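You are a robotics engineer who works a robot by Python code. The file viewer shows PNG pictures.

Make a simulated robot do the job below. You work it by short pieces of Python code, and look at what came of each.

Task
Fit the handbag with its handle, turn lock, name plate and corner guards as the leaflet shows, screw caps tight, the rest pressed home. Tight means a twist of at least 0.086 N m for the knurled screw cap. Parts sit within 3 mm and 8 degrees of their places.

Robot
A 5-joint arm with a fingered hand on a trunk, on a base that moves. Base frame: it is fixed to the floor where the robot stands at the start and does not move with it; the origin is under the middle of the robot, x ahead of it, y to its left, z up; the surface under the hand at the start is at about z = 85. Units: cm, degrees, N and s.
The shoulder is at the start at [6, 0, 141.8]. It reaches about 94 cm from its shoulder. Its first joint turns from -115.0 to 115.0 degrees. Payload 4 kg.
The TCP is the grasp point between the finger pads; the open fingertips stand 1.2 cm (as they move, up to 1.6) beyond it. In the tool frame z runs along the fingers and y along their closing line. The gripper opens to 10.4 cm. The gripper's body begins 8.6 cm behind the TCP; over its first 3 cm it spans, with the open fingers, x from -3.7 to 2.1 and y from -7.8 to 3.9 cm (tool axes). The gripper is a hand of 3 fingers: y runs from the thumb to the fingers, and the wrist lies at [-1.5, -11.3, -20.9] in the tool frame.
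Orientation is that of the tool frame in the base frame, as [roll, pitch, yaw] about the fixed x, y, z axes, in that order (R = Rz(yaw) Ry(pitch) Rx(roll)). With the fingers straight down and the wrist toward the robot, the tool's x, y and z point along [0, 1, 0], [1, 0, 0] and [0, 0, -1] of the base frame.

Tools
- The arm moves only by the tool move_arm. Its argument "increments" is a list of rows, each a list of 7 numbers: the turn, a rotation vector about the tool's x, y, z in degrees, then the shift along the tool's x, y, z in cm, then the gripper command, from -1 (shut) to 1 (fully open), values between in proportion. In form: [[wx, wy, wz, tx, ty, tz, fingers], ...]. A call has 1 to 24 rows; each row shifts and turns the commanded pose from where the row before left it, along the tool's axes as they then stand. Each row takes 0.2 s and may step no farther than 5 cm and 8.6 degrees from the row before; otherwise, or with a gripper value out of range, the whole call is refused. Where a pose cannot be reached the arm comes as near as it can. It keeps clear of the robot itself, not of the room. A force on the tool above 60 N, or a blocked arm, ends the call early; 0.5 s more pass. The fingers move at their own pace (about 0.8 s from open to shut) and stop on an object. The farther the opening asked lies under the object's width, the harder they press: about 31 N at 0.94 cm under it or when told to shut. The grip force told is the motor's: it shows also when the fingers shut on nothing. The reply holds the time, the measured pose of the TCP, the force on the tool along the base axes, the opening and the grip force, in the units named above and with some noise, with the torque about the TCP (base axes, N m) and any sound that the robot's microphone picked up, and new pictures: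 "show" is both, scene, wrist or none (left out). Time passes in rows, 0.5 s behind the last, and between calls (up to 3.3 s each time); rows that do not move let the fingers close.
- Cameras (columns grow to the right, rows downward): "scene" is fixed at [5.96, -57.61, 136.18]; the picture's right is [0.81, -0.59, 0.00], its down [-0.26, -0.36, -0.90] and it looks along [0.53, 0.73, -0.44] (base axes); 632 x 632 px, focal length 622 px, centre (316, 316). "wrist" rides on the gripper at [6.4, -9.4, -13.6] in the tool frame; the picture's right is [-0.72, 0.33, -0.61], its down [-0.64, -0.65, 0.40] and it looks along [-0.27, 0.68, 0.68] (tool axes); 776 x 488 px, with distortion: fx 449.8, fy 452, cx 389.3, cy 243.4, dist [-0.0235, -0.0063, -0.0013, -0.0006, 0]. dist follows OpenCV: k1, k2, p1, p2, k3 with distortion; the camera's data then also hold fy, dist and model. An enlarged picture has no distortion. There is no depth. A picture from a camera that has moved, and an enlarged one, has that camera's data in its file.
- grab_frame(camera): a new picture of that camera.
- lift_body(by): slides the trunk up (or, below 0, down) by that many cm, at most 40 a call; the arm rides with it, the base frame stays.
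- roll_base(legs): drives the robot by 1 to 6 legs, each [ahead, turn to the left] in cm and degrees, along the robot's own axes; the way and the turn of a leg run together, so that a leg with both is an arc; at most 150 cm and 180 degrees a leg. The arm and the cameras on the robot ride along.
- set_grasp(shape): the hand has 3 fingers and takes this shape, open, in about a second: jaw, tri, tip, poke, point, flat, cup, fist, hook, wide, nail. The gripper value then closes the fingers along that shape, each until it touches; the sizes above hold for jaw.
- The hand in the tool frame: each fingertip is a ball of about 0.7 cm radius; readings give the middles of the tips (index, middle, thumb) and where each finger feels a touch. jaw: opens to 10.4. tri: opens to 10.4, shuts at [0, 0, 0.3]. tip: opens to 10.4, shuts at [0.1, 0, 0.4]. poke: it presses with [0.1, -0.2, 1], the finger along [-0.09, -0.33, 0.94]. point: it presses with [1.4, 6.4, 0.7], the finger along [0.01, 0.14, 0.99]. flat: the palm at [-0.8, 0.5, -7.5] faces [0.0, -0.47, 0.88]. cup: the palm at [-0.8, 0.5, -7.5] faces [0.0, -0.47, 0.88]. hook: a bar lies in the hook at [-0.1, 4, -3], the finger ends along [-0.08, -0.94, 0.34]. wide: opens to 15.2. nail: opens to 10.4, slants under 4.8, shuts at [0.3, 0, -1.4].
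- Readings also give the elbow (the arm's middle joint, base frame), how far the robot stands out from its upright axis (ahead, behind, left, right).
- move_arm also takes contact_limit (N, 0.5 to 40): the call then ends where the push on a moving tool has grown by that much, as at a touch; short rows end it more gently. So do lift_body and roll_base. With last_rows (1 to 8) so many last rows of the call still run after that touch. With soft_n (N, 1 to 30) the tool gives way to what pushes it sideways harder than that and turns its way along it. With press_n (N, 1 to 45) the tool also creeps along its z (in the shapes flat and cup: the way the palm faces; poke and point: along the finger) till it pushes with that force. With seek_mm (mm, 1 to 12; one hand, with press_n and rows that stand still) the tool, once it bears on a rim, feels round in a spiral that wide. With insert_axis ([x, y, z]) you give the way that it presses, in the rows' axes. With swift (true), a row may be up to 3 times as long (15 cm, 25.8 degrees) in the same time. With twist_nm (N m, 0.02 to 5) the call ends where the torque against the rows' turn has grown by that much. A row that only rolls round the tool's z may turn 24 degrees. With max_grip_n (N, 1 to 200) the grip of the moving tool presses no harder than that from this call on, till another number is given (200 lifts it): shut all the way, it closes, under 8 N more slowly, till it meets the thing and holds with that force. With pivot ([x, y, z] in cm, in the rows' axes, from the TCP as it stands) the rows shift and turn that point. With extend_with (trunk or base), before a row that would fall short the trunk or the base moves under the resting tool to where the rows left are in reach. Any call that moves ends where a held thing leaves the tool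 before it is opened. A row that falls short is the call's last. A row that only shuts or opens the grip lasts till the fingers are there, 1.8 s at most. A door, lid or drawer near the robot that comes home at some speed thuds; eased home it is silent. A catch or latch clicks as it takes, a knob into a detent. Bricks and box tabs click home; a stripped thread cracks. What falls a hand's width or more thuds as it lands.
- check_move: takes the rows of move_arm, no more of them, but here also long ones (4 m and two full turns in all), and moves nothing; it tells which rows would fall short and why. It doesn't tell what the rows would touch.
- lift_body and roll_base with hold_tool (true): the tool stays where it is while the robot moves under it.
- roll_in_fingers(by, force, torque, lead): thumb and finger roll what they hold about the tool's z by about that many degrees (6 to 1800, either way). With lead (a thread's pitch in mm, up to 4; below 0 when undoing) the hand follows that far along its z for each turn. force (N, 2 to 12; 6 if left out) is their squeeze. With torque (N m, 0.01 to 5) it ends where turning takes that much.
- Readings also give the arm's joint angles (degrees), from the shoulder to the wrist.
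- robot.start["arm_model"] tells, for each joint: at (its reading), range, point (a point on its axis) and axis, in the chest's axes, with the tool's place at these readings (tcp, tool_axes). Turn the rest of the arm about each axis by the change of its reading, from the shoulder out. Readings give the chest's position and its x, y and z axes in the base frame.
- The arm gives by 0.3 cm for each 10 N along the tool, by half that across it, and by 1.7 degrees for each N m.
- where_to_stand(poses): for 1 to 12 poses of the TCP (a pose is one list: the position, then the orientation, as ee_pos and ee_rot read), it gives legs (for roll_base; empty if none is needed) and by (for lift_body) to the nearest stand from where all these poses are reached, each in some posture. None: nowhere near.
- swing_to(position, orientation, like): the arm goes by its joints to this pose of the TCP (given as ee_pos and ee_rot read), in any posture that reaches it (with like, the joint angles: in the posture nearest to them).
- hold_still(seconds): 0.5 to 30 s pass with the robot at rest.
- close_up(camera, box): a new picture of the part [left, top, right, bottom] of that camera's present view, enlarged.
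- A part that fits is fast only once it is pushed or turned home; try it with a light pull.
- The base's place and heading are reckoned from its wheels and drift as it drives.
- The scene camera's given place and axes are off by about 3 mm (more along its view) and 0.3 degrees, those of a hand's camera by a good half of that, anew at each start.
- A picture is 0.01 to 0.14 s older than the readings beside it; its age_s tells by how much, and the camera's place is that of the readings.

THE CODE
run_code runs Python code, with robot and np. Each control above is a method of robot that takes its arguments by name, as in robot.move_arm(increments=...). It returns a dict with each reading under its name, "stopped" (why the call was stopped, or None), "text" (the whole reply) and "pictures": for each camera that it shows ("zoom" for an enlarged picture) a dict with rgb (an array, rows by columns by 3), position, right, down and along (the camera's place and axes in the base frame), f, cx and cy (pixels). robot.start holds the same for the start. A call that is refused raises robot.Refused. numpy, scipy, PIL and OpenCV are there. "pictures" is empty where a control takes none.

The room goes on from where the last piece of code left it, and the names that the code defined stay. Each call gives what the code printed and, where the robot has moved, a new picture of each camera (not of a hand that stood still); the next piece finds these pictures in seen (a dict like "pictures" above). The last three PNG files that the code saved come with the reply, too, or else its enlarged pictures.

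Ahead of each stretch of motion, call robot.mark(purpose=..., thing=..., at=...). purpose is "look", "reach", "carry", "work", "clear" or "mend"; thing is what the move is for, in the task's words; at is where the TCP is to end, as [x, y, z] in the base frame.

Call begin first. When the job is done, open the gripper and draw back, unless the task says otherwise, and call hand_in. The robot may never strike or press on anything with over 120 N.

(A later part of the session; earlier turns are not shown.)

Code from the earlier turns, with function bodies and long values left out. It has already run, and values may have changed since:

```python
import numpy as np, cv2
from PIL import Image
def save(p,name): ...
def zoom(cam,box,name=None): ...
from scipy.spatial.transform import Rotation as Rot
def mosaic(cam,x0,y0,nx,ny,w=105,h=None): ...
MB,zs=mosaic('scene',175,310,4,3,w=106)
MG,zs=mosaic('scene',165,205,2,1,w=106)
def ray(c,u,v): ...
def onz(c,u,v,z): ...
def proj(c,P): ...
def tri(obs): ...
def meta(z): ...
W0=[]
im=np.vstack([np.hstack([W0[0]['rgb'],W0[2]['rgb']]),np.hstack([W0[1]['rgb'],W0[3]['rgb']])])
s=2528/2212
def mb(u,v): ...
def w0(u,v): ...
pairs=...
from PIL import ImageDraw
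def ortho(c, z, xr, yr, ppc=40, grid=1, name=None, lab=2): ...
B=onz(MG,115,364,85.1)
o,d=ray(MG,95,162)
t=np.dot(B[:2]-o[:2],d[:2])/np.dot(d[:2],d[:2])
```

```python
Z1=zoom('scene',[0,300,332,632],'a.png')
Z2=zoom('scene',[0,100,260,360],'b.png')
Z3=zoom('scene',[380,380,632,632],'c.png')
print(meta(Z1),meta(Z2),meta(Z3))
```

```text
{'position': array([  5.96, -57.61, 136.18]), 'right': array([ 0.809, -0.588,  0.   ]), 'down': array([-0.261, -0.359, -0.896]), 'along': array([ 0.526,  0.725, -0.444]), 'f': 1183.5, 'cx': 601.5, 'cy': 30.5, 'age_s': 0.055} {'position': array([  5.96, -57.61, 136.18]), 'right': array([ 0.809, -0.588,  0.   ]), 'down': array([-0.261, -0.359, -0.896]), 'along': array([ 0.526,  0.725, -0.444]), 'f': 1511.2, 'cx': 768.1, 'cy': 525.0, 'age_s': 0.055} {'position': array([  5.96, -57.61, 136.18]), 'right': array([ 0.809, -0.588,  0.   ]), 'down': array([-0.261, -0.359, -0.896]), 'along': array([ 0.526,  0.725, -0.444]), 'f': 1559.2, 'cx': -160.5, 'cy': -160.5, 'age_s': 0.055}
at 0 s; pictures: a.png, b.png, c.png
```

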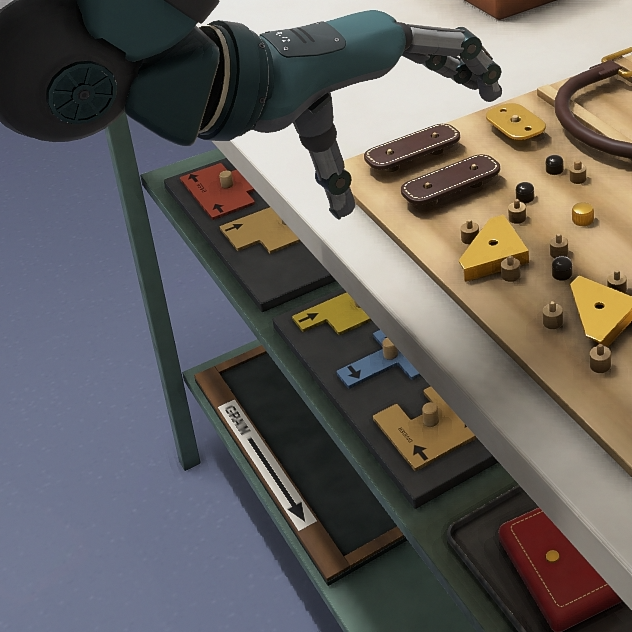

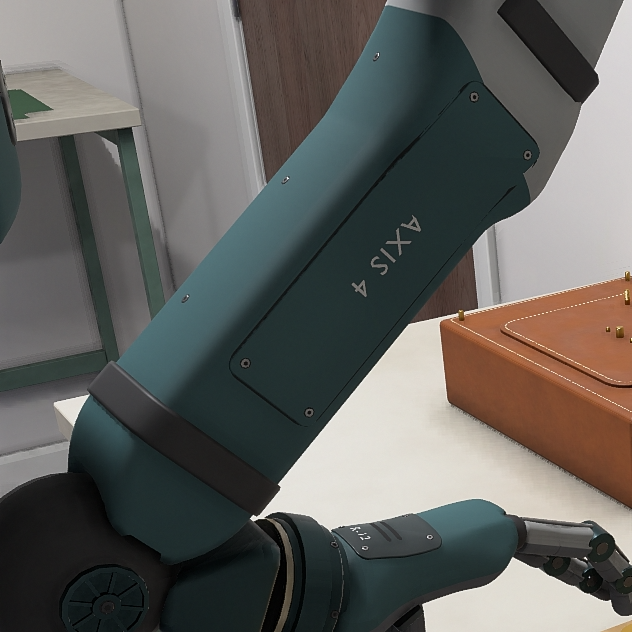

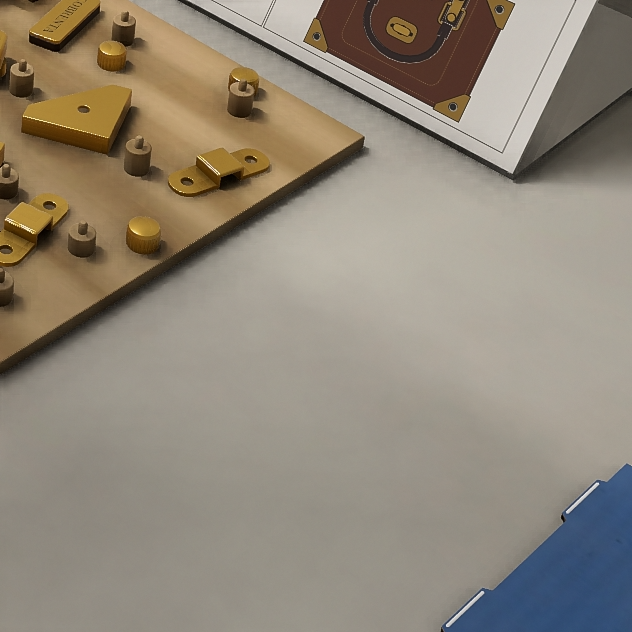

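```python
S0=robot.start['pictures']['scene']; Wr0=robot.start['pictures']['wrist']
print('leg foot',onz(Z1,184,471,0),onz(Z1,199,464,0))
print('table corner',onz(Z2,54,403,85.1),'left edge',onz(Z2,412,324,85.1),onz(MG,20,168,85.1))
print('front edge',onz(Z1,222,142,85.1),onz(Z1,632,560,85.1))
for z in (10,15,20,25,30): print(z,'low shelf',onz(Z1,184,374,z),onz(Z1,345,625,z))
for z in (45,50,55,60): print(z,'mid shelf',onz(Z1,141,176,z),onz(Z1,480,630,z))
print('wall line',onz(MG,1085,275,85.1),onz(MG,1260,358,85.1))
print('leaflet foot',onz(S0,362,331,85.1),onz(S0,585,450,85.1))
print('blue',onz(Z3,445,625,87),onz(Z3,628,465,87))
print('other table',onz(Z2,140,108,85),onz(Z2,15,120,85), 'wall bottom', onz(S0,5,295,0))
AM=robot.start['arm_model']
J=[0,1,3,5,6]
q0=np.array(AM['at'])[J];PT=np.array(AM['point'])[J];AX=np.array(AM['axis'])[J];AX/=np.linalg.norm(AX,axis=1)[:,None];RG=np.array(AM['range'])[J]
R0=Rot.from_matrix(np.array(AM['tool_axes']).T).as_matrix();T0=np.array(AM['tcp'])
def fk(q,all=False):
    R=np.eye(3);t=np.zeros(3);pts=[]
    for i in range(5):
        pts.append(R@PT[i]+t)
        Ri=Rot.from_rotvec(AX[i]*np.radians(q[i]-q0[i])).as_matrix()
        t=t+R@(PT[i]-Ri@PT[i]);R=R@Ri
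    if all: return R@T0+t,R@R0,pts
    return R@T0+t,R@R0
print('roll axis in tool',R0.T@AX[4],'wrist in tool',R0.T@(PT[3]-T0),R0.T@(PT[4]-T0))
print(np.linalg.norm(PT[2]-PT[1]),np.linalg.norm(PT[3]-PT[2]))
print(Rot.from_euler('xyz',robot.start['ee_rot'],degrees=True).as_matrix().T)
```

```text
leg foot [31.182 82.319  0.   ] [33.436 82.341  0.   ]
table corner [28.674 84.269 85.1  ] left edge [64.262 85.793 85.1  ] [64.069 86.058 85.1  ]
front edge [29.405 27.457 85.1  ] [ 32.003 -24.394  85.1  ]
10 low shelf [35.6   90.848 10.   ] [37.03  37.253 10.   ]
15 low shelf [34.426 84.965 15.   ] [35.799 33.494 15.   ]
20 low shelf [33.251 79.082 20.   ] [34.567 29.735 20.   ]
25 low shelf [32.077 73.2   25.   ] [33.336 25.976 25.   ]
30 low shelf [30.902 67.317 30.   ] [32.105 22.217 30.   ]
45 mid shelf [35.517 92.103 45.   ] [37.58   3.689 45.   ]
50 mid shelf [33.897 83.893 50.   ] [35.846  0.328 50.   ]
55 mid shelf [32.276 75.684 55.   ] [34.112 -3.034 55.   ]
60 mid shelf [30.655 67.474 60.   ] [32.378 -6.395 60.   ]
wall line [92.583 49.319 85.1  ] [92.353 38.591 85.1  ]
leaflet foot [69.624 16.247 85.1  ] [ 71.754 -26.057  85.1  ]
blue [ 44.929 -40.25   87.   ] [ 56.843 -40.229  87.   ]
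other table [ 74.225 220.624  85.   ] [ 54.498 222.4    85.   ] wall bottom [ 48.94  281.965   0.   ]
roll axis in tool [0.    0.602 0.799] wrist in tool [ -1.508 -11.35  -20.924] [ -1.51   -7.142 -15.327]
34.142533590816015 35.65923723244792
[[-0.016  0.999  0.052]
 [ 0.882 -0.011  0.472]
 [ 0.472  0.054 -0.88 ]]
at 0 s; pictures: none, as the robot has not moved
```

```python
def Rz(a): return Rot.from_euler('z',a,degrees=True).as_matrix()
RD=np.array([[0,1,0],[1,0,0],[0,0,-1.]]).T
def toolR(alpha,lean=0,tilt=0):
    # alpha: azimuth of the closing line; lean about the closing line; tilt about tool x
    return Rz(alpha)@RD@Rot.from_euler('x',tilt,degrees=True).as_matrix()@Rot.from_euler('y',lean,degrees=True).as_matrix()
def eul(R): return Rot.from_matrix(R).as_euler('xyz',degrees=True)
def pose(p,R): return [float(v) for v in p]+[float(v) for v in eul(R)]
for nm,ps in dict(lp_pick=[pose((48.9,13.4,87),toolR(1.6))],lp_place=[pose((68.6,50.3,94),toolR(3.6))],
   far=[pose((79,62,94),toolR(0))],far2=[pose((80,36,94),toolR(0))],far3=[pose((80,36,94),toolR(20))],far4=[pose((80,36,94),toolR(28))],far5=[pose((86,36,94),toolR(0))],far6=[pose((90,36,94),toolR(0))],
   side=[pose((76,57,94),toolR(-86))],side2=[pose((76,44,94),toolR(-86))],side3=[pose((57,-18,87),toolR(80))],side4=[pose((47,-16,87),toolR(-74))]).items():
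    try:
        r=robot.where_to_stand(poses=ps); print(nm,r['text'].replace('\n',' | '))
    except Exception as e: print(nm,'ERR',e)
```

```text
lp_pick legs: [[0.0, -90.0], [-7.5, 0.0], [0.0, 120.0]] | by: 0.0
lp_place legs: [[0.0, -90.0], [-45.0, 0.0], [0.0, 90.0]] | by: -10.0
far legs: [[0.0, -90.0], [-60.0, 0.0], [0.0, 90.0]] | by: -20.0
far2 legs: [[0.0, -90.0], [-37.5, 0.0], [0.0, 75.0]] | by: -20.0
far3 legs: None | by: None
far4 legs: None | by: None
far5 legs: None | by: None
far6 legs: None | by: None
side legs: None | by: None
side2 legs: None | by: None
side3 legs: None | by: None
side4 legs: None | by: None
at 0 s; pictures: scene, wrist
```

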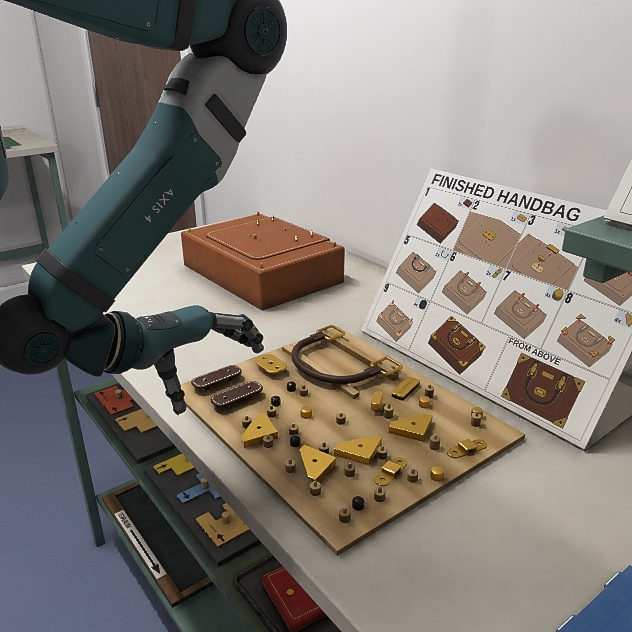

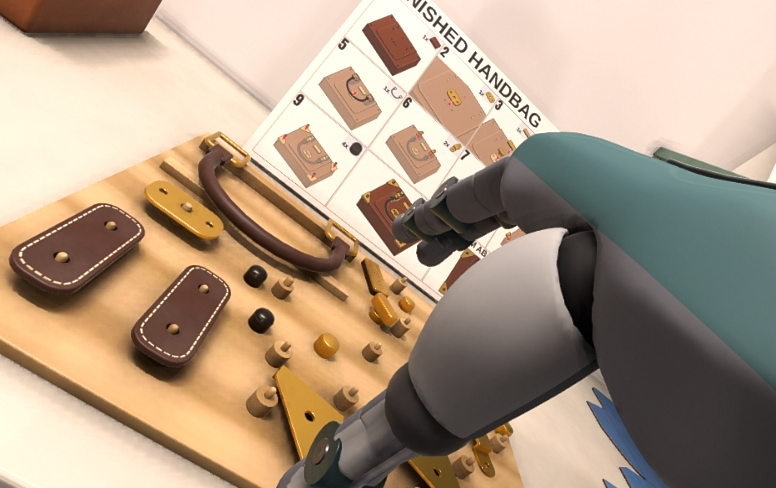

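```python
def vpose(j1,psi,r,z=110):
    c,s_=np.cos(np.radians(psi)),np.sin(np.radians(psi))
    return pose((j1[0]+r*c-1.5*s_,j1[1]+r*s_+1.5*c,z),toolR(psi))
for bx,by,h in [(0,0,45),(0,0,60),(0,0,90),(0,0,-45),(0,0,-90),(0,0,135),(0,45,90),(0,45,45),(7.5,0,0),(7.5,0,90),(-7.5,0,90)]:
    j1=(bx+6*np.cos(np.radians(h)),by+6*np.sin(np.radians(h)))
    ps=[vpose(j1,h+105,60),vpose(j1,h-105,60),vpose(j1,h,60)]
    r=robot.where_to_stand(poses=ps); print((bx,by,h),r['text'].replace('\n',' | '))
```

```text
(0, 0, 45) legs: None | by: None
(0, 0, 60) legs: [[0.0, 60.0]] | by: 0.0
(0, 0, 90) legs: [[0.0, 90.0]] | by: 0.0
(0, 0, -45) legs: None | by: None
(0, 0, -90) legs: [[0.0, -90.0]] | by: 0.0
(0, 0, 135) legs: None | by: None
(0, 45, 90) legs: [[0.0, -90.0], [-45.0, 0.0], [0.0, 180.0]] | by: 0.0
(0, 45, 45) legs: None | by: None
(7.5, 0, 0) legs: None | by: None
(7.5, 0, 90) legs: None | by: None
(-7.5, 0, 90) legs: [[-7.5, 0.0], [0.0, 90.0]] | by: 0.0
at 0 s; pictures: scene, wrist
```

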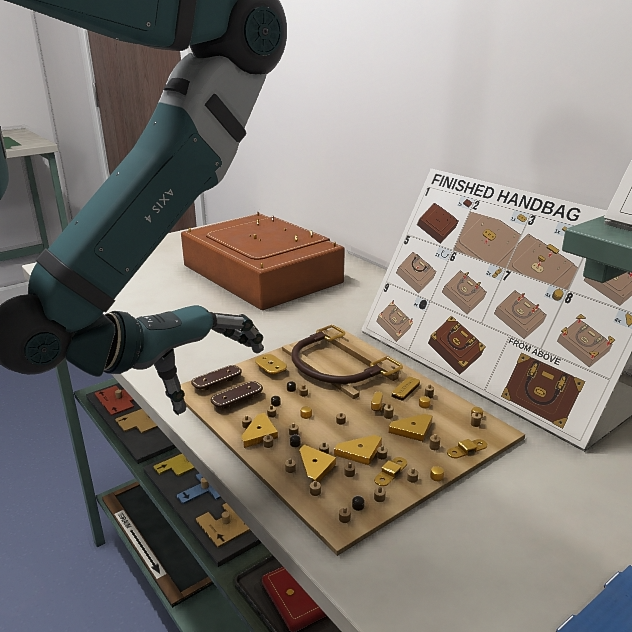

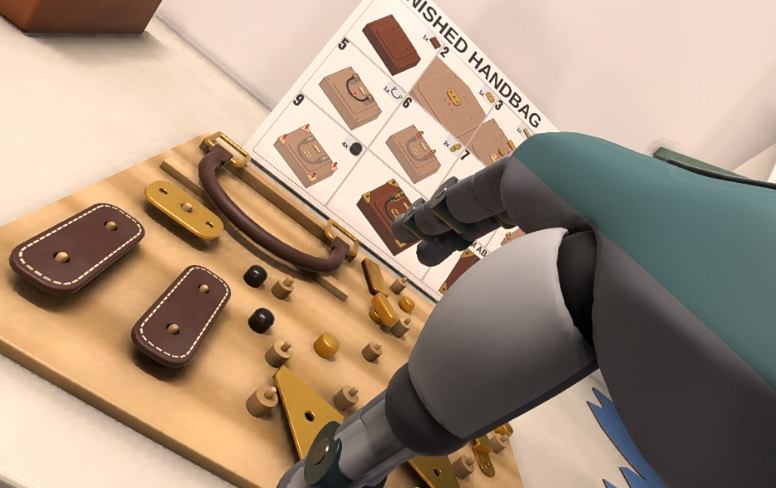

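```python
def crop(c,u0,v0,w,h,k,name=None,step=None):
    im=cv2.resize(np.asarray(c['rgb'])[v0:v0+h,u0:u0+w].astype(np.uint8),None,fx=k,fy=k,interpolation=cv2.INTER_CUBIC)
    z=dict(c);z['rgb']=im;z['f']=c['f']*k;z['cx']=(c['cx']-u0)*k;z['cy']=(c['cy']-v0)*k
    if 'fy' in c:z['fy']=c['fy']*k
    if name:save(z,name)
    return z
CA=crop(MB,1160,740,740,330,2,'a.png')
CB=crop(MB,1140,380,440,290,3,'b.png')
CC=crop(MG,480,30,440,220,3,'c.png')
```

```text
at 0 s; pictures: a.png, b.png, c.png
```

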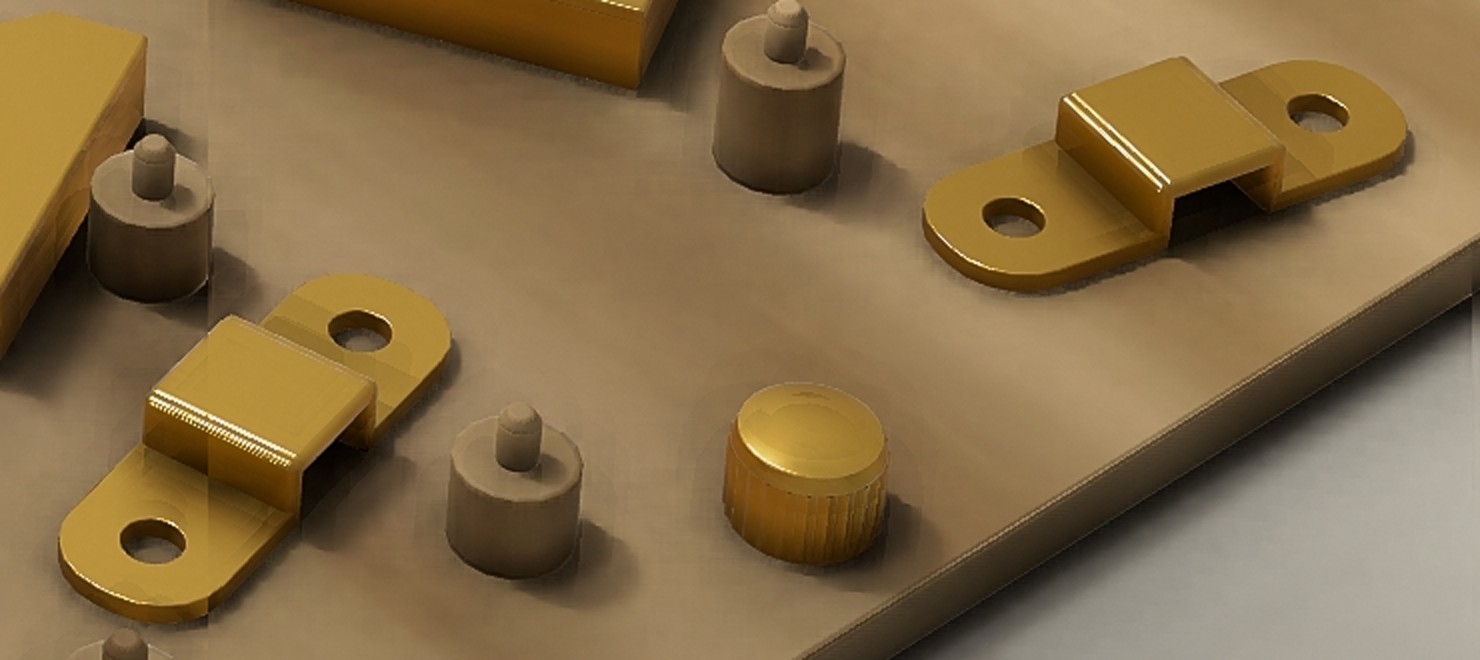

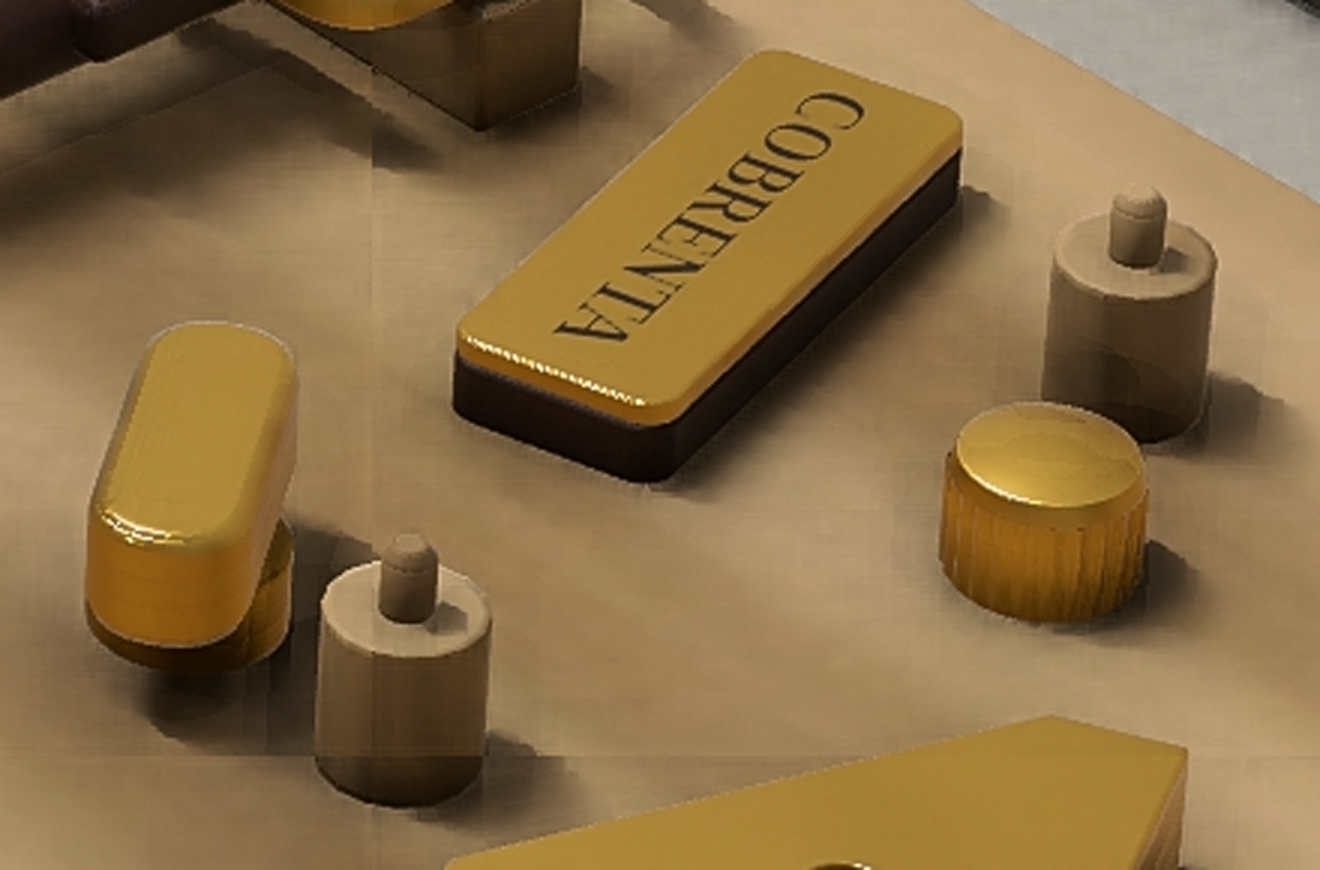

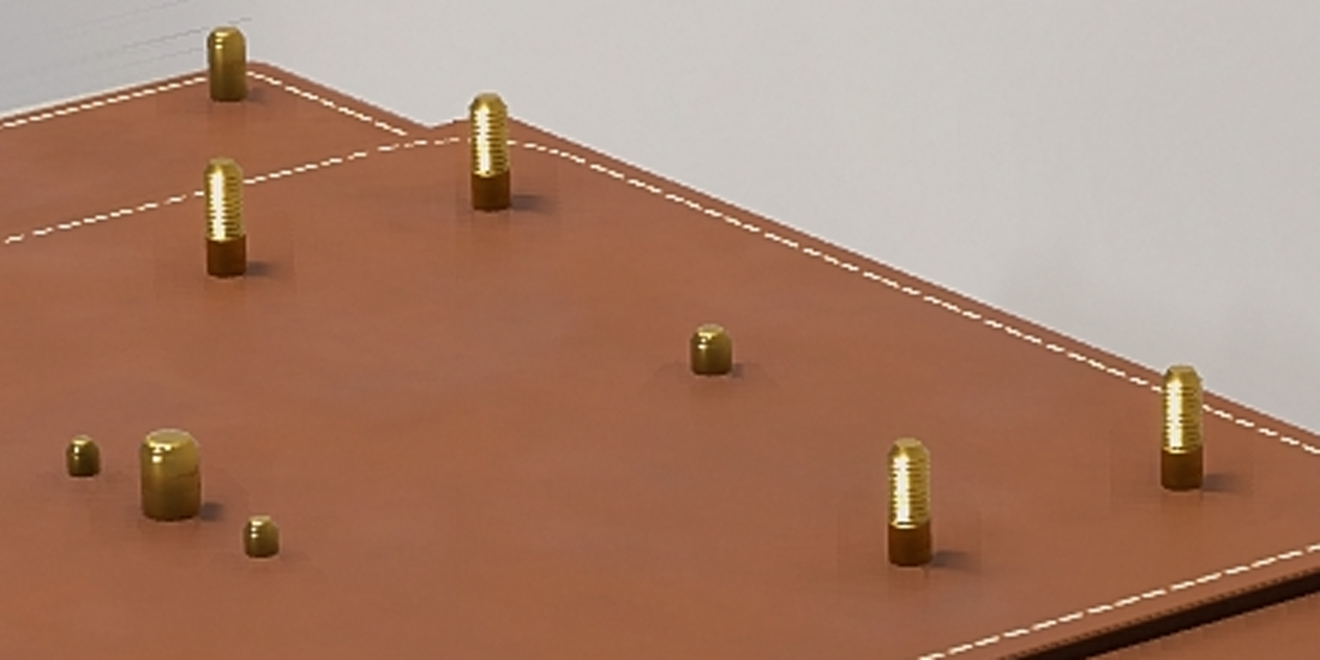

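```python
def hgt(c,bot,top,z):
    B=onz(c,*bot,z);o,d=ray(c,*top);t=np.dot(B[:2]-o[:2],d[:2])/np.dot(d[:2],d[:2]);return B,round((o+t*d)[2]-z,3)
def wid(c,a,b,z): return round(float(np.linalg.norm(onz(c,*a,z)-onz(c,*b,z))),3)
zb=85.8
print('keeper bridge',hgt(CA,(1168,250),(1171,188),zb),'foot',hgt(CA,(1040,291),(1041,273),zb))
print('keeper holes',onz(CA,1014,217,86),onz(CA,1318,112,86),wid(CA,(1014,217),(1318,112),86),'hole d',wid(CA,(982,217),(1046,217),86))
print('K2 holes',onz(CA,153,541,86),onz(CA,360,330,86),'bridge w',wid(CA,(143,445),(298,513),86),'len',wid(CA,(298,513),(373,428),86))
print('gold cap',hgt(CA,(805,512),(813,428),zb),hgt(CA,(802,565),(810,480),zb),'d',wid(CA,(724,500),(887,500),zb+.1))
print('name',hgt(CB,(650,483),(652,408),zb),[onz(CB,*p,86.55) for p in [(450,335),(668,420),(972,122),(765,42)]])
print('knob',hgt(CB,(186,605),(198,428),zb),'base d',wid(CB,(86,610),(290,610),zb),'bar',onz(CB,228,325,87.7),onz(CB,160,540,87.7),wid(CB,(113,430),(280,450),87.7))
zf=93.3
for n,b,t,w in [('stud_nr',(910,557),(908,443),43),('stud_fr',(1181,482),(1181,369),41),('stud_nl',(226,270),(224,161),39),('stud_fl',(490,203),(489,96),38),('post',(171,509),(170,437),60),('pinl',(83,471),(83,438),33),('pinr',(261,550),(261,519),35),('npost',(711,367),(711,328),41)]:
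    print(n,hgt(CC,b,t,zf),wid(CC,(b[0]-w/2,b[1]),(b[0]+w/2,b[1]),zf))
for n,b,t in [('c_nr',(578,374),(578,347)),('c_fr',(1011,245),(1011,221)),('c_nl',(149,159),(147,136)),('c_fl',(556,62),(555,40))]: print(n,hgt(MG,b,t,93.0))
print('guard',hgt(MB,(1012*s,809*s),(1014*s,777*s),zb))
print('black',hgt(MB,(956*s,1024*s),(957*s,985*s),zb),wid(MB,(924*s,1022*s),(988*s,1022*s),zb))
```

```text
keeper bridge (array([ 57.99 , -18.387,  85.8  ]), np.float64(0.804)) foot (array([ 56.396, -18.053,  85.8  ]), np.float64(0.234))
keeper holes [ 56.88  -17.217  86.   ] [ 60.858 -17.921  86.   ] 4.04 hole d 0.677
K2 holes [ 46.162 -15.665  86.   ] [ 50.033 -14.503  86.   ] bridge w 1.777 len 1.567
gold cap (array([ 51.912, -19.026,  85.8  ]), np.float64(1.072)) (array([ 51.319, -19.56 ,  85.8  ]), np.float64(1.078)) d 1.639
name (array([59.693, -4.698, 85.8  ]), np.float64(0.713)) [array([59.04 , -2.989, 86.55 ]), array([59.619, -4.918, 86.55 ]), array([64.71 , -3.157, 86.55 ]), array([64.19, -1.23, 86.55])]
knob (array([55.571, -3.801, 85.8  ]), np.float64(1.664)) base d 1.604 bar [56.49  -3.121 87.7  ] [54.107 -5.06  87.7  ] 1.3
stud_nr (array([73.909, 42.824, 93.3  ]), np.float64(1.371)) 0.494
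stud_fr (array([77.945, 43.117, 93.3  ]), np.float64(1.38)) 0.479
stud_nl (array([73.032, 56.473, 93.3  ]), np.float64(1.391)) 0.481
stud_fl (array([77.109, 56.833, 93.3  ]), np.float64(1.386)) 0.477
post (array([67.902, 49.236, 93.3  ]), np.float64(0.875)) 0.697
pinl (array([67.76 , 50.996, 93.3  ]), np.float64(0.405)) 0.387
pinr (array([68.006, 47.406, 93.3  ]), np.float64(0.374)) 0.402
npost (array([75.813, 49.846, 93.3  ]), np.float64(0.489)) 0.493
c_nr (array([60.928, 35.168, 93.   ]), np.float64(0.899))
c_fr (array([78.966, 36.535, 93.   ]), np.float64(0.859))
c_nl (array([59.272, 62.035, 93.   ]), np.float64(0.866))
c_fl (array([77.282, 63.459, 93.   ]), np.float64(0.884))
guard (array([ 46.723, -12.563,  85.8  ]), np.float64(0.951))
black (array([ 41.158, -17.248,  85.8  ]), np.float64(1.101)) 1.386
at 0 s; pictures: none, as the robot has not moved
```

```python
HELP=r'''
W_T=np.array([-1.51,-11.35,-20.92]); A_T=np.array([0,0.602,0.799])
class G: pass
g=G(); g.st=robot.start; g.cmd=None; g.grip=1.0; g.log=[]
def meas(r=None):
    r=r or g.st
    return np.array(r['ee_pos'],float),Rot.from_euler('xyz',r['ee_rot'],degrees=True).as_matrix()
def j1pos(r=None):
    r=r or g.st
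    return np.array(r['chest position'])+6*np.array(r['chest axes'][0])
def heading(r=None):
    r=r or g.st; a=r['chest axes'][0]; return np.degrees(np.arctan2(a[1],a[0]))
def wrap(a): return (a+180)%360-180
def alpha_for(p,lean=0,tilt=0,flip=False,j1=None):
    j1=j1pos() if j1 is None else j1
    R=toolR(0,lean,tilt); a=R@A_T; w=R@W_T; d=np.arctan2(a[1],a[0])
    off=np.cos(d)*w[1]-np.sin(d)*w[0]
    v=np.array(p[:2])-np.array(j1[:2]); b=np.arctan2(v[1],v[0]); e=np.arcsin(off/np.linalg.norm(v))
    return wrap(np.degrees((b+np.pi-e if flip else b+e)-d))
def Rfor(p,lean=0,tilt=0,flip=False): return toolR(alpha_for(p,lean,tilt,flip),lean,tilt)
def decomp(R):
    y=R[:,1]; al=np.degrees(np.arctan2(y[1],y[0])); M=(Rz(al)@RD).T@R
    e=Rot.from_matrix(M).as_euler('XYZ',degrees=True); return al,e[1],e[0]
def show(r,extra=''):
    p,R=meas(r); al,le,ti=decomp(R)
    print('t %.1f p %s az %.1f lean %.1f tilt %.1f F %s M %s w %.2f gf %.1f'%(r['time_s'],p,al,le,ti,r['force'],r['moment'],r['gripper_width'],r['grasp_force']),'STOP: %s'%r['stopped'] if r['stopped'] else '',extra)
    skip=('time_s','ee_pos','ee_rot','force:','moment','gripper_width','grasp_force','shape','fingertips','joint angles','elbow','trunk travel','robot x','stands out','chest')
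    for l in r['text'].split('\n'):
        if l.strip() and not l.startswith(skip): print('   ',l)
def took(r,keep=False,quiet=False):
    g.st=r; g.log.append({k:v for k,v in r.items() if k!='pictures'})
    if not keep or r['stopped']: g.cmd=None
    if not quiet: show(r)
    return r
def cmd(): return g.cmd if g.cmd is not None else meas()
def rows_from(poses,grips,start=None):
    p,R=start or cmd(); rows=[]
    for (p2,R2),gr in zip(poses,grips):
        w=Rot.from_matrix(R.T@R2).as_rotvec(degrees=True); t=R.T@(p2-p)
        rows.append([float(v) for v in np.r_[w,t,gr]]); p,R=p2,R2
    return rows
def plan(wps,step=3.5,ang=7.0,round_=4.0,ease=True,flip=False):
    # wps: (p, lean, tilt); corners are rounded, every pose lies on what five joints can reach
    p0,R0_=cmd(); al,le,ti=decomp(R0_)
    K=[np.r_[p0,le,ti]]+[np.r_[w[0],w[1],w[2]] for w in wps]
    pts=[K[0]]
    def seg(a,b,n=40): return [a+(b-a)*t for t in np.linspace(0,1,n)[1:]]
    for i in range(1,len(K)-1):
        a,b,c=K[i-1],K[i],K[i+1]; la=max(np.linalg.norm((b-a)[:3]),1e-6); lc=max(np.linalg.norm((c-b)[:3]),1e-6)
        u=b+(a-b)*min(round_/la,.5); v=b+(c-b)*min(round_/lc,.5)
        pts+=seg(pts[-1],u); pts+=[(1-t)**2*u+2*t*(1-t)*b+t*t*v for t in np.linspace(0,1,30)[1:]]
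    pts+=seg(pts[-1],K[-1]); pts=np.array(pts)
    Rs=Rot.from_matrix([Rfor(k[:3],k[3],k[4],flip) for k in pts])
    ds=np.maximum(np.linalg.norm(np.diff(pts[:,:3],axis=0),axis=1)/step,np.degrees((Rs[:-1].inv()*Rs[1:]).magnitude())/ang)
    S=np.r_[0,np.cumsum(ds+1e-9)]; L=S[-1]
    n=max(1,int(np.ceil(L+(2 if ease and L>1.5 else 0))))
    w=np.ones(n)
    if ease and n>=4: w[0]=w[-1]=0.35; w[1]=w[-2]=0.75
    out=[]
    for sv in np.cumsum(w)/w.sum()*L:
        k=np.array([np.interp(sv,S,pts[:,j]) for j in range(5)]); out.append((k[:3],Rfor(k[:3],k[3],k[4],flip)))
    return out
def run(poses,grip=None,hold=0,check=False,quiet=False,**kw):
    poses=list(poses)+[poses[-1]]*hold
    g1=g.grip if grip is None else grip
    grips=g1 if hasattr(g1,'__len__') else [g1]*len(poses)
    rows=rows_from(poses,grips)
    if check:
        print(len(rows),'rows;',robot.check_move(increments=rows[:24])['text']); return
    for i in range(0,len(rows),24):
        r=robot.move_arm(increments=rows[i:i+24],**kw); j=min(i+24,len(rows))-1
        g.cmd=poses[j]; g.grip=grips[j]
        took(r,keep=not any(k in kw for k in ('press_n','soft_n')),quiet=quiet)
        if r['stopped']: break
    return r
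def gw(w): return float(np.clip(2*w/10.4-1,-1,1))
def info():
    for k in ('fingertips','joint angles','elbow','trunk travel left (down, up)','robot x, y, heading','stands out','chest position'): print('   ',k,g.st[k])
    print('    heading %.2f J1'%heading(),j1pos())
'''
exec(HELP); open('help1.py','w').write(HELP)
print(decomp(meas()[1]), alpha_for(meas()[0],*decomp(meas()[1])[1:]))
robot.mark(purpose='reach',thing='lock plate of the turn lock',at=[48.9,13.4,87.0])
r=took(robot.roll_base(legs=[[0,91.5],[4.6,0]])); info()
```

```text
(np.float64(-0.7074291247423736), np.float64(3.403155388479462), np.float64(-28.157905227875506)) -0.7763216683974008
t 5.4 p [-2.44 39.06 95.61] az 88.7 lean 3.4 tilt -28.3 F [0.9, -0.5, 0.0] M [0.02, 0.03, 0.03] w 10.35 gf 0.1  
    fingertips [[0.51, 5.81, 0.38], [-1.16, 5.85, 0.35], [0.05, -5.83, 0.21]]
    joint angles [-2.4, 96.5, 0.0, 133.4, 0.0, -115.2, 3.3]
    elbow [-0.76, 43.9, 134.22]
    trunk travel left (down, up) [-93.1, 5.9]
    robot x, y, heading [0.34, 4.58, 89.5]
    stands out [46.4, 28.6, 32.6, 32.6]
    chest position [0.06, 4.63, 141.93]
    heading 89.32 J1 [  0.131  10.629 141.934]
at 5 s; pictures: scene, wrist
```

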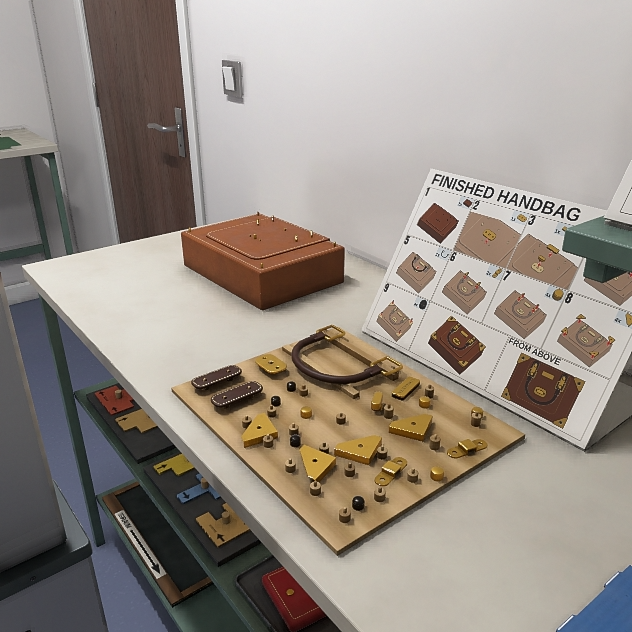

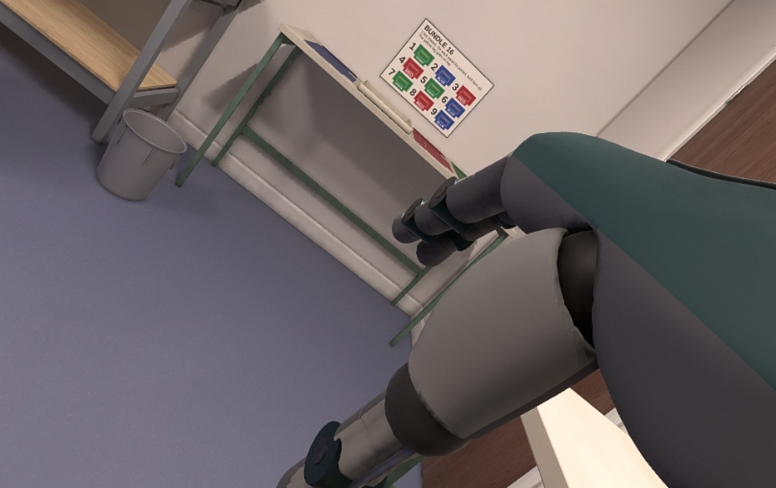

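```python
MB1,_=mosaic('scene',165,312,4,3,w=106); MG1,_=mosaic('scene',165,205,2,1,w=106)
P=plan([((26,34,101),0,-10),((48.9,13.4,98),0,0)],round_=20)
run(P,check=True)
gr=list(np.linspace(1,gw(4.6),len(P)))
r=run(P,grip=gr); info()
```

```text
20 rows; would fall short: row 8, 9, 10, 13, 16, 19 (row 8: the arm would meet the robot's body; short by 0.7 cm and 1.0 degrees; another posture of the arm reaches the last pose; with extend_with the robot looks for a place from which the rows are in reach)
fingertips at the last pose, as now bent (base frame): [[54.7, 14.2, 97.7], [54.8, 12.5, 97.6], [43.0, 13.3, 97.8]]
t 7.4 p [19.1  34.75 99.27] az 47.6 lean 1.0 tilt -14.3 F [0.2, 0.0, 0.3] M [-0.04, 0.02, 0.0] w 8.47 gf 0.1  
    out of reach, approached as far as the arm can: row 8 (row 8: the arm would meet the robot's body; short by 0.5 cm and 1.0 degrees)
    joints allow a turn about the tool's z of: [0.0, 0.0]
    fingertips [[0.56, 4.89, 0.61], [-1.11, 4.71, 0.37], [-0.02, -4.51, 0.38]]
    joint angles [40.5, 75.4, 0.0, 143.5, 0.0, -90.2, 1.3]
    elbow [22.31, 36.21, 146.75]
    trunk travel left (down, up) [-93.1, 5.9]
    robot x, y, heading [0.34, 4.58, 89.5]
    stands out [40.0, 28.6, 32.6, 32.6]
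    chest position [0.13, 4.68, 141.92]
    heading 89.32 J1 [  0.201  10.679 141.919]
at 7 s; pictures: scene, wrist, 075_zoom.png, 076_zoom.png, 077_zoom.png
```

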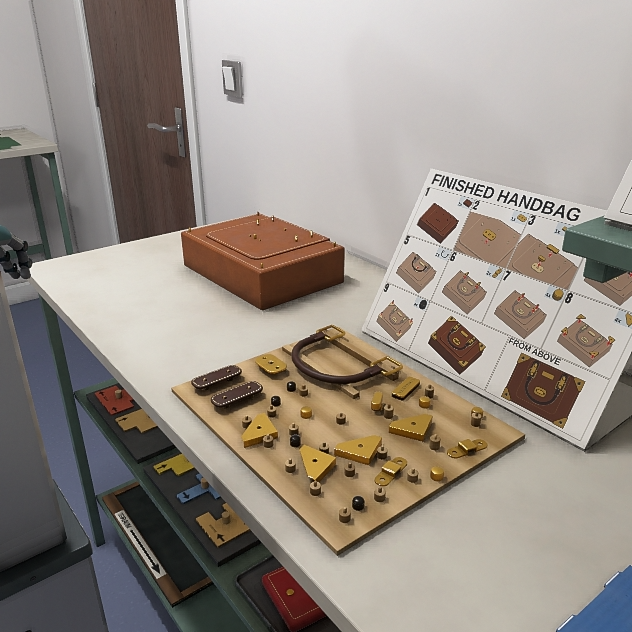

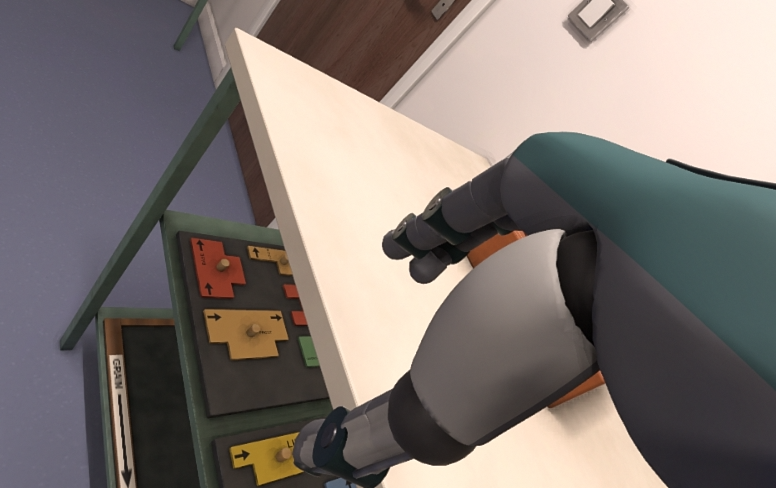

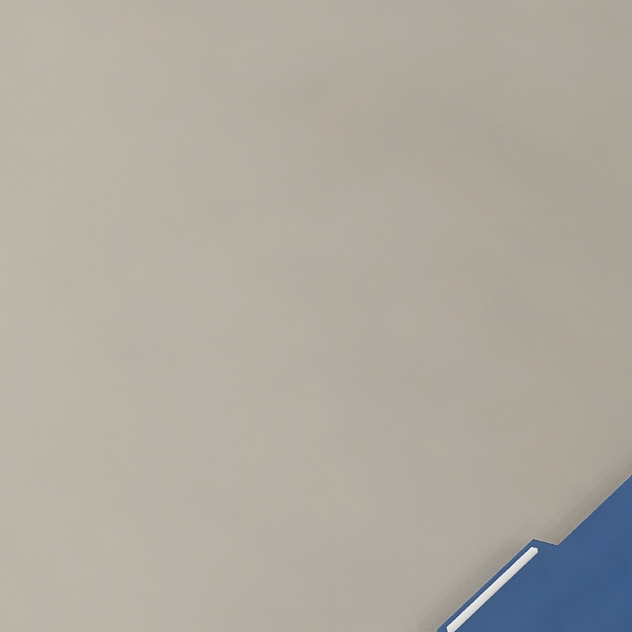

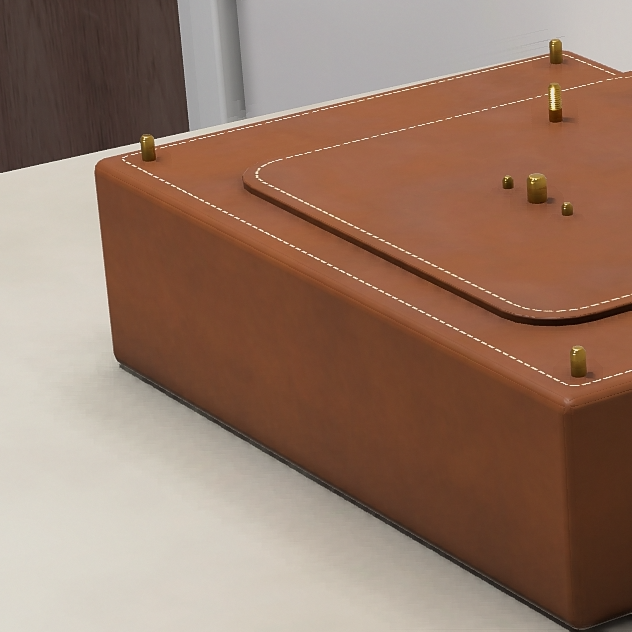

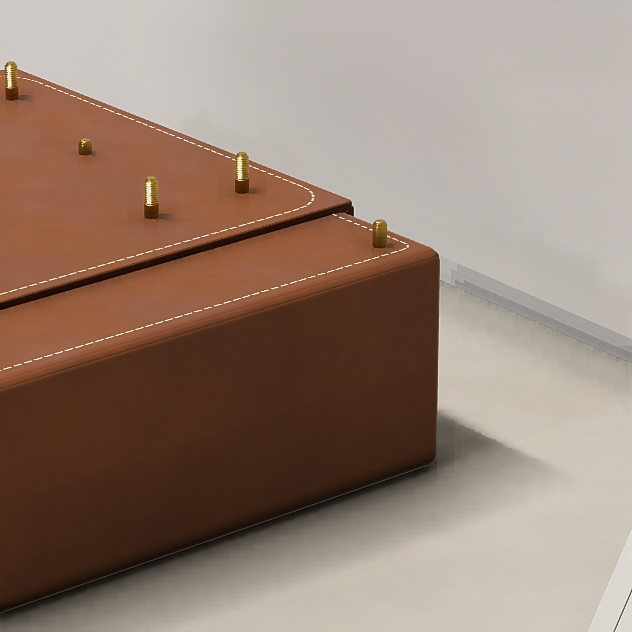

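```python
HELP2=r'''
def run(poses,grip=None,hold=0,check=False,quiet=False,force=False,**kw):
    poses=list(poses)+[poses[-1]]*hold
    g1=g.grip if grip is None else grip
    grips=list(g1)+[g1[-1]]*(len(poses)-len(g1)) if hasattr(g1,'__len__') else [g1]*len(poses)
    rows=rows_from(poses,grips)
    for i in range(0,len(rows),24):
        c=robot.check_move(increments=rows[i:i+24])['text']
        if check or ('would fall short' in c and not force):
            print(len(rows),'rows;',c)
            if check: return
            raise RuntimeError('path falls short')
        r=robot.move_arm(increments=rows[i:i+24],**kw); j=min(i+24,len(rows))-1
        g.cmd=poses[j]; g.grip=grips[j]
        short='out of reach' in r['text']
        took(r,keep=not short and not any(k in kw for k in ('press_n','soft_n')),quiet=quiet)
        if r['stopped'] or short: break
    return r
def blank(): Image.new('RGB',(8,8)).save('blank.png')
'''
exec(HELP2); open('help2.py','w').write(HELP2)
g.cmd=None; g.grip=gw(8.2)
P=plan([((35,33,100),0,-6),((48.9,13.4,98),0,0)],round_=20)
r=run(P,grip=list(np.linspace(g.grip,gw(4.6),len(P)))); info()
```

```text
t 10.6 p [48.91 13.51 98.27] az 1.6 lean -0.2 tilt -0.3 F [-0.1, -0.5, -0.2] M [0.01, -0.01, 0.02] w 4.52 gf 0.0  
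    joints allow a turn about the tool's z of: [0.0, 0.0]
    fingertips [[0.58, 3.06, 0.38], [-1.09, 3.04, 0.49], [0.03, -3.08, 0.35]]
    joint angles [87.9, 62.0, 0.0, 114.7, 0.0, -34.1, -0.2]
    elbow [31.93, 11.38, 154.62]
    trunk travel left (down, up) [-93.1, 5.9]
    robot x, y, heading [0.34, 4.58, 89.5]
    stands out [28.6, 28.6, 32.6, 55.4]
    chest position [0.16, 4.65, 141.92]
    heading 89.32 J1 [  0.231  10.649 141.921]
at 11 s; pictures: scene, wrist
```

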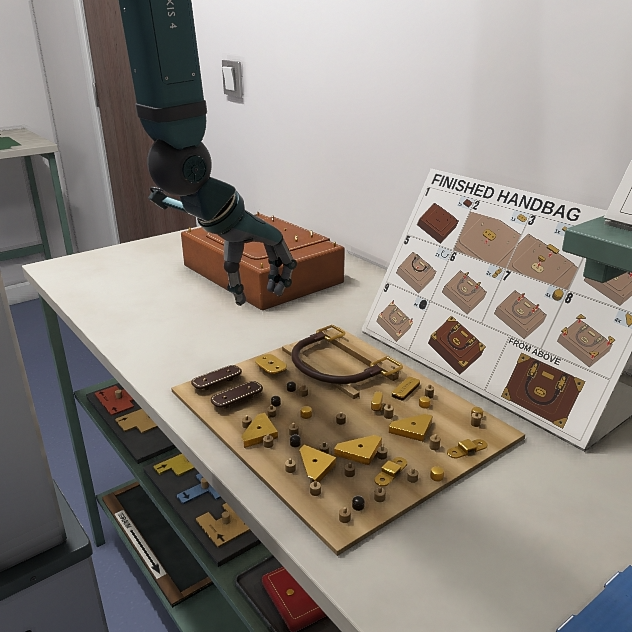

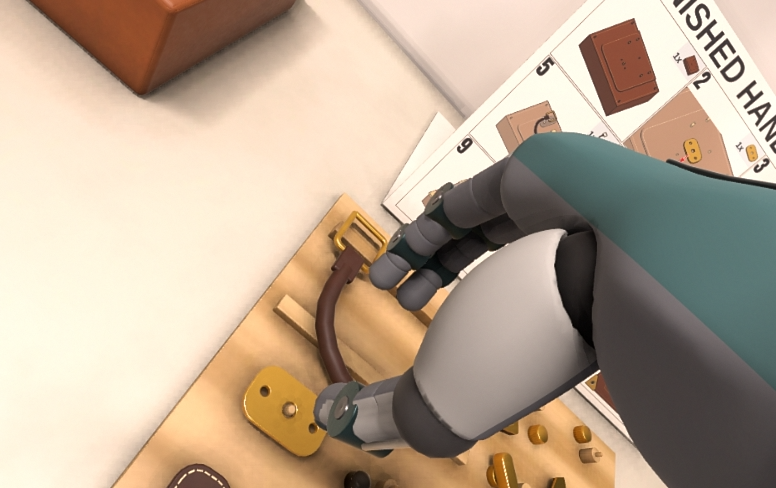

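```python
for i in range(4):
    r=robot.grab_frame(camera='wrist'); c=r['pictures']['wrist']; print(r.get('time_s'),r.get('ee_pos'),r.get('ee_rot'),c['position'],np.round(np.array(c['along'])*1000,1),np.round(np.array(c['right'])*1000,1))
print(r.keys())
WA=zoom('wrist',[230,230,440,470],'a.png'); print(meta(WA))
SA=zoom('scene',[205,225,311,331],'b.png')
WB=zoom('wrist',[440,380,640,488],'c.png')
```

```text
None None None [ 39.28  19.44 111.96] [ 694.3 -250.6 -674.6] [ 344.  -707.9  617. ]
None None None [ 39.28  19.44 111.96] [ 694.3 -250.6 -674.6] [ 344.  -707.9  617. ]
None None None [ 39.28  19.44 111.96] [ 694.3 -250.6 -674.6] [ 344.  -707.9  617. ]
None None None [ 39.28  19.44 111.96] [ 694.3 -250.6 -674.6] [ 344.  -707.9  617. ]
dict_keys(['stopped', 'text', 'taken', 'pictures'])
{'position': array([ 39.28,  19.44, 111.96]), 'right': array([ 0.344, -0.708,  0.617]), 'down': array([-0.632, -0.66 , -0.405]), 'along': array([ 0.694, -0.251, -0.675]), 'f': 907.3, 'cx': 498.6, 'cy': 26.8, 'age_s': 0.033}
at 11 s; pictures: a.png, b.png, c.png
```

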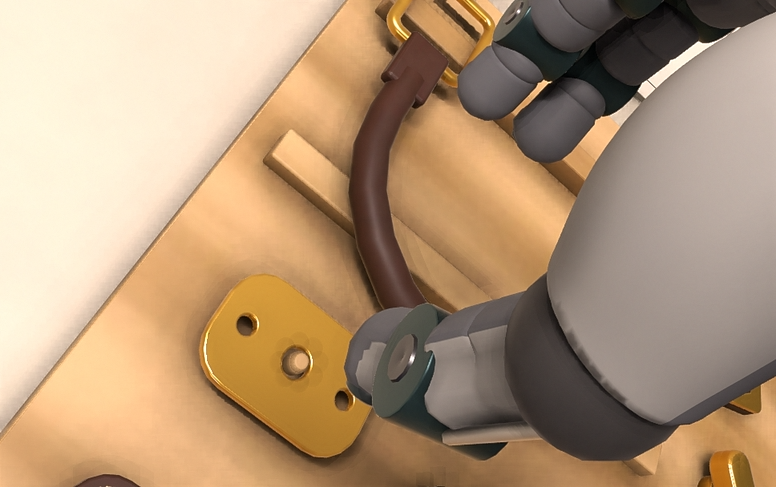

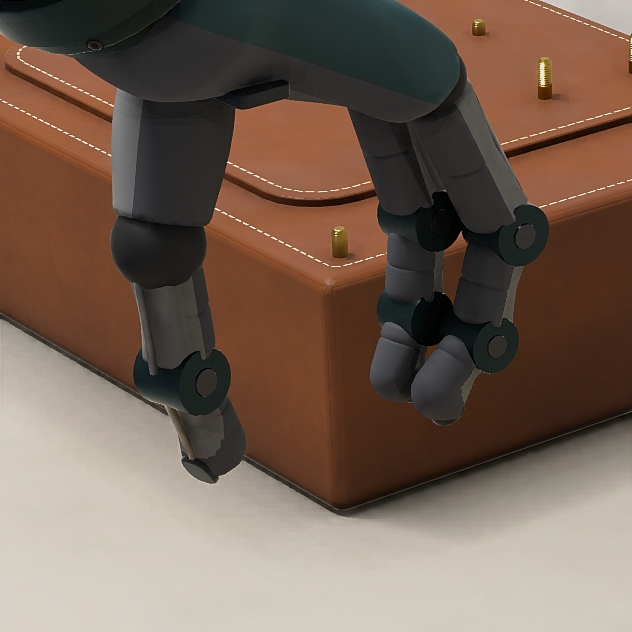

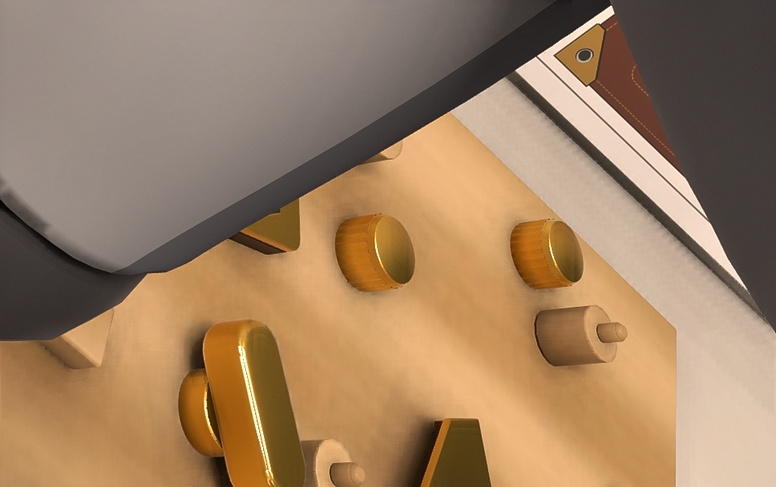

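```python
def tips(r=None):
    r=r or g.st; p,R=meas(r); return p+np.array(r['fingertips'])@R.T
def over(c,pts=(),balls=(),lines=(),name=None,k=1):
    if k!=1: c=crop(c,0,0,c['rgb'].shape[1],c['rgb'].shape[0],k)
    I=Image.fromarray(np.asarray(c['rgb']).astype(np.uint8));d=ImageDraw.Draw(I)
    for P in pts:
        u,v=proj(c,P)-0.5; d.line([(u-6,v),(u+6,v)],fill=(255,0,0));d.line([(u,v-6),(u,v+6)],fill=(255,0,0))
    for P,rad in balls:
        o=np.array(c['position']);n=np.array(P)-o;D=np.linalg.norm(n);n/=D;a=np.cross(n,[0.3,0.2,1]);a/=np.linalg.norm(a);b=np.cross(n,a)
        t=np.linspace(0,2*np.pi,48)[:,None];d.line([tuple(x) for x in proj(c,P+rad*(a*np.cos(t)+b*np.sin(t)))-0.5],fill=(0,255,0))
    for L in lines: d.line([tuple(x) for x in proj(c,L)-0.5],fill=(0,255,255))
    if name:I.save(name)
    return I
T=tips(); ST1=g.st
WA2=zoom('wrist',[355,235,455,315]); WA3=zoom('wrist',[235,355,365,465])
over(WA2,balls=[(t,0.7) for t in T],name='a.png')
over(WA3,pts=[(48.888,13.413,87.431),(48.846,15.209,87.156),(48.882,11.512,87.202)],balls=[(t,0.7) for t in T],name='b.png')
over(crop(SA,130,300,420,220,3),balls=[(t,0.7) for t in T],name='c.png')
print(meta(WA2),meta(WA3),T)
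```

```text
{'position': array([ 39.28,  19.44, 111.96]), 'right': array([ 0.344, -0.708,  0.617]), 'down': array([-0.632, -0.66 , -0.405]), 'along': array([ 0.694, -0.251, -0.675]), 'f': 2747.7, 'cx': 291.7, 'cy': 51.0, 'age_s': 0.033} {'position': array([ 39.28,  19.44, 111.96]), 'right': array([ 0.344, -0.708,  0.617]), 'down': array([-0.632, -0.66 , -0.405]), 'along': array([ 0.694, -0.251, -0.675]), 'f': 1962.6, 'cx': 780.9, 'cy': -486.1, 'age_s': 0.033} [[51.955 14.174 97.904]
 [51.982 12.504 97.8  ]
 [45.832 13.453 97.904]]
at 11 s; pictures: a.png, b.png, c.png
```

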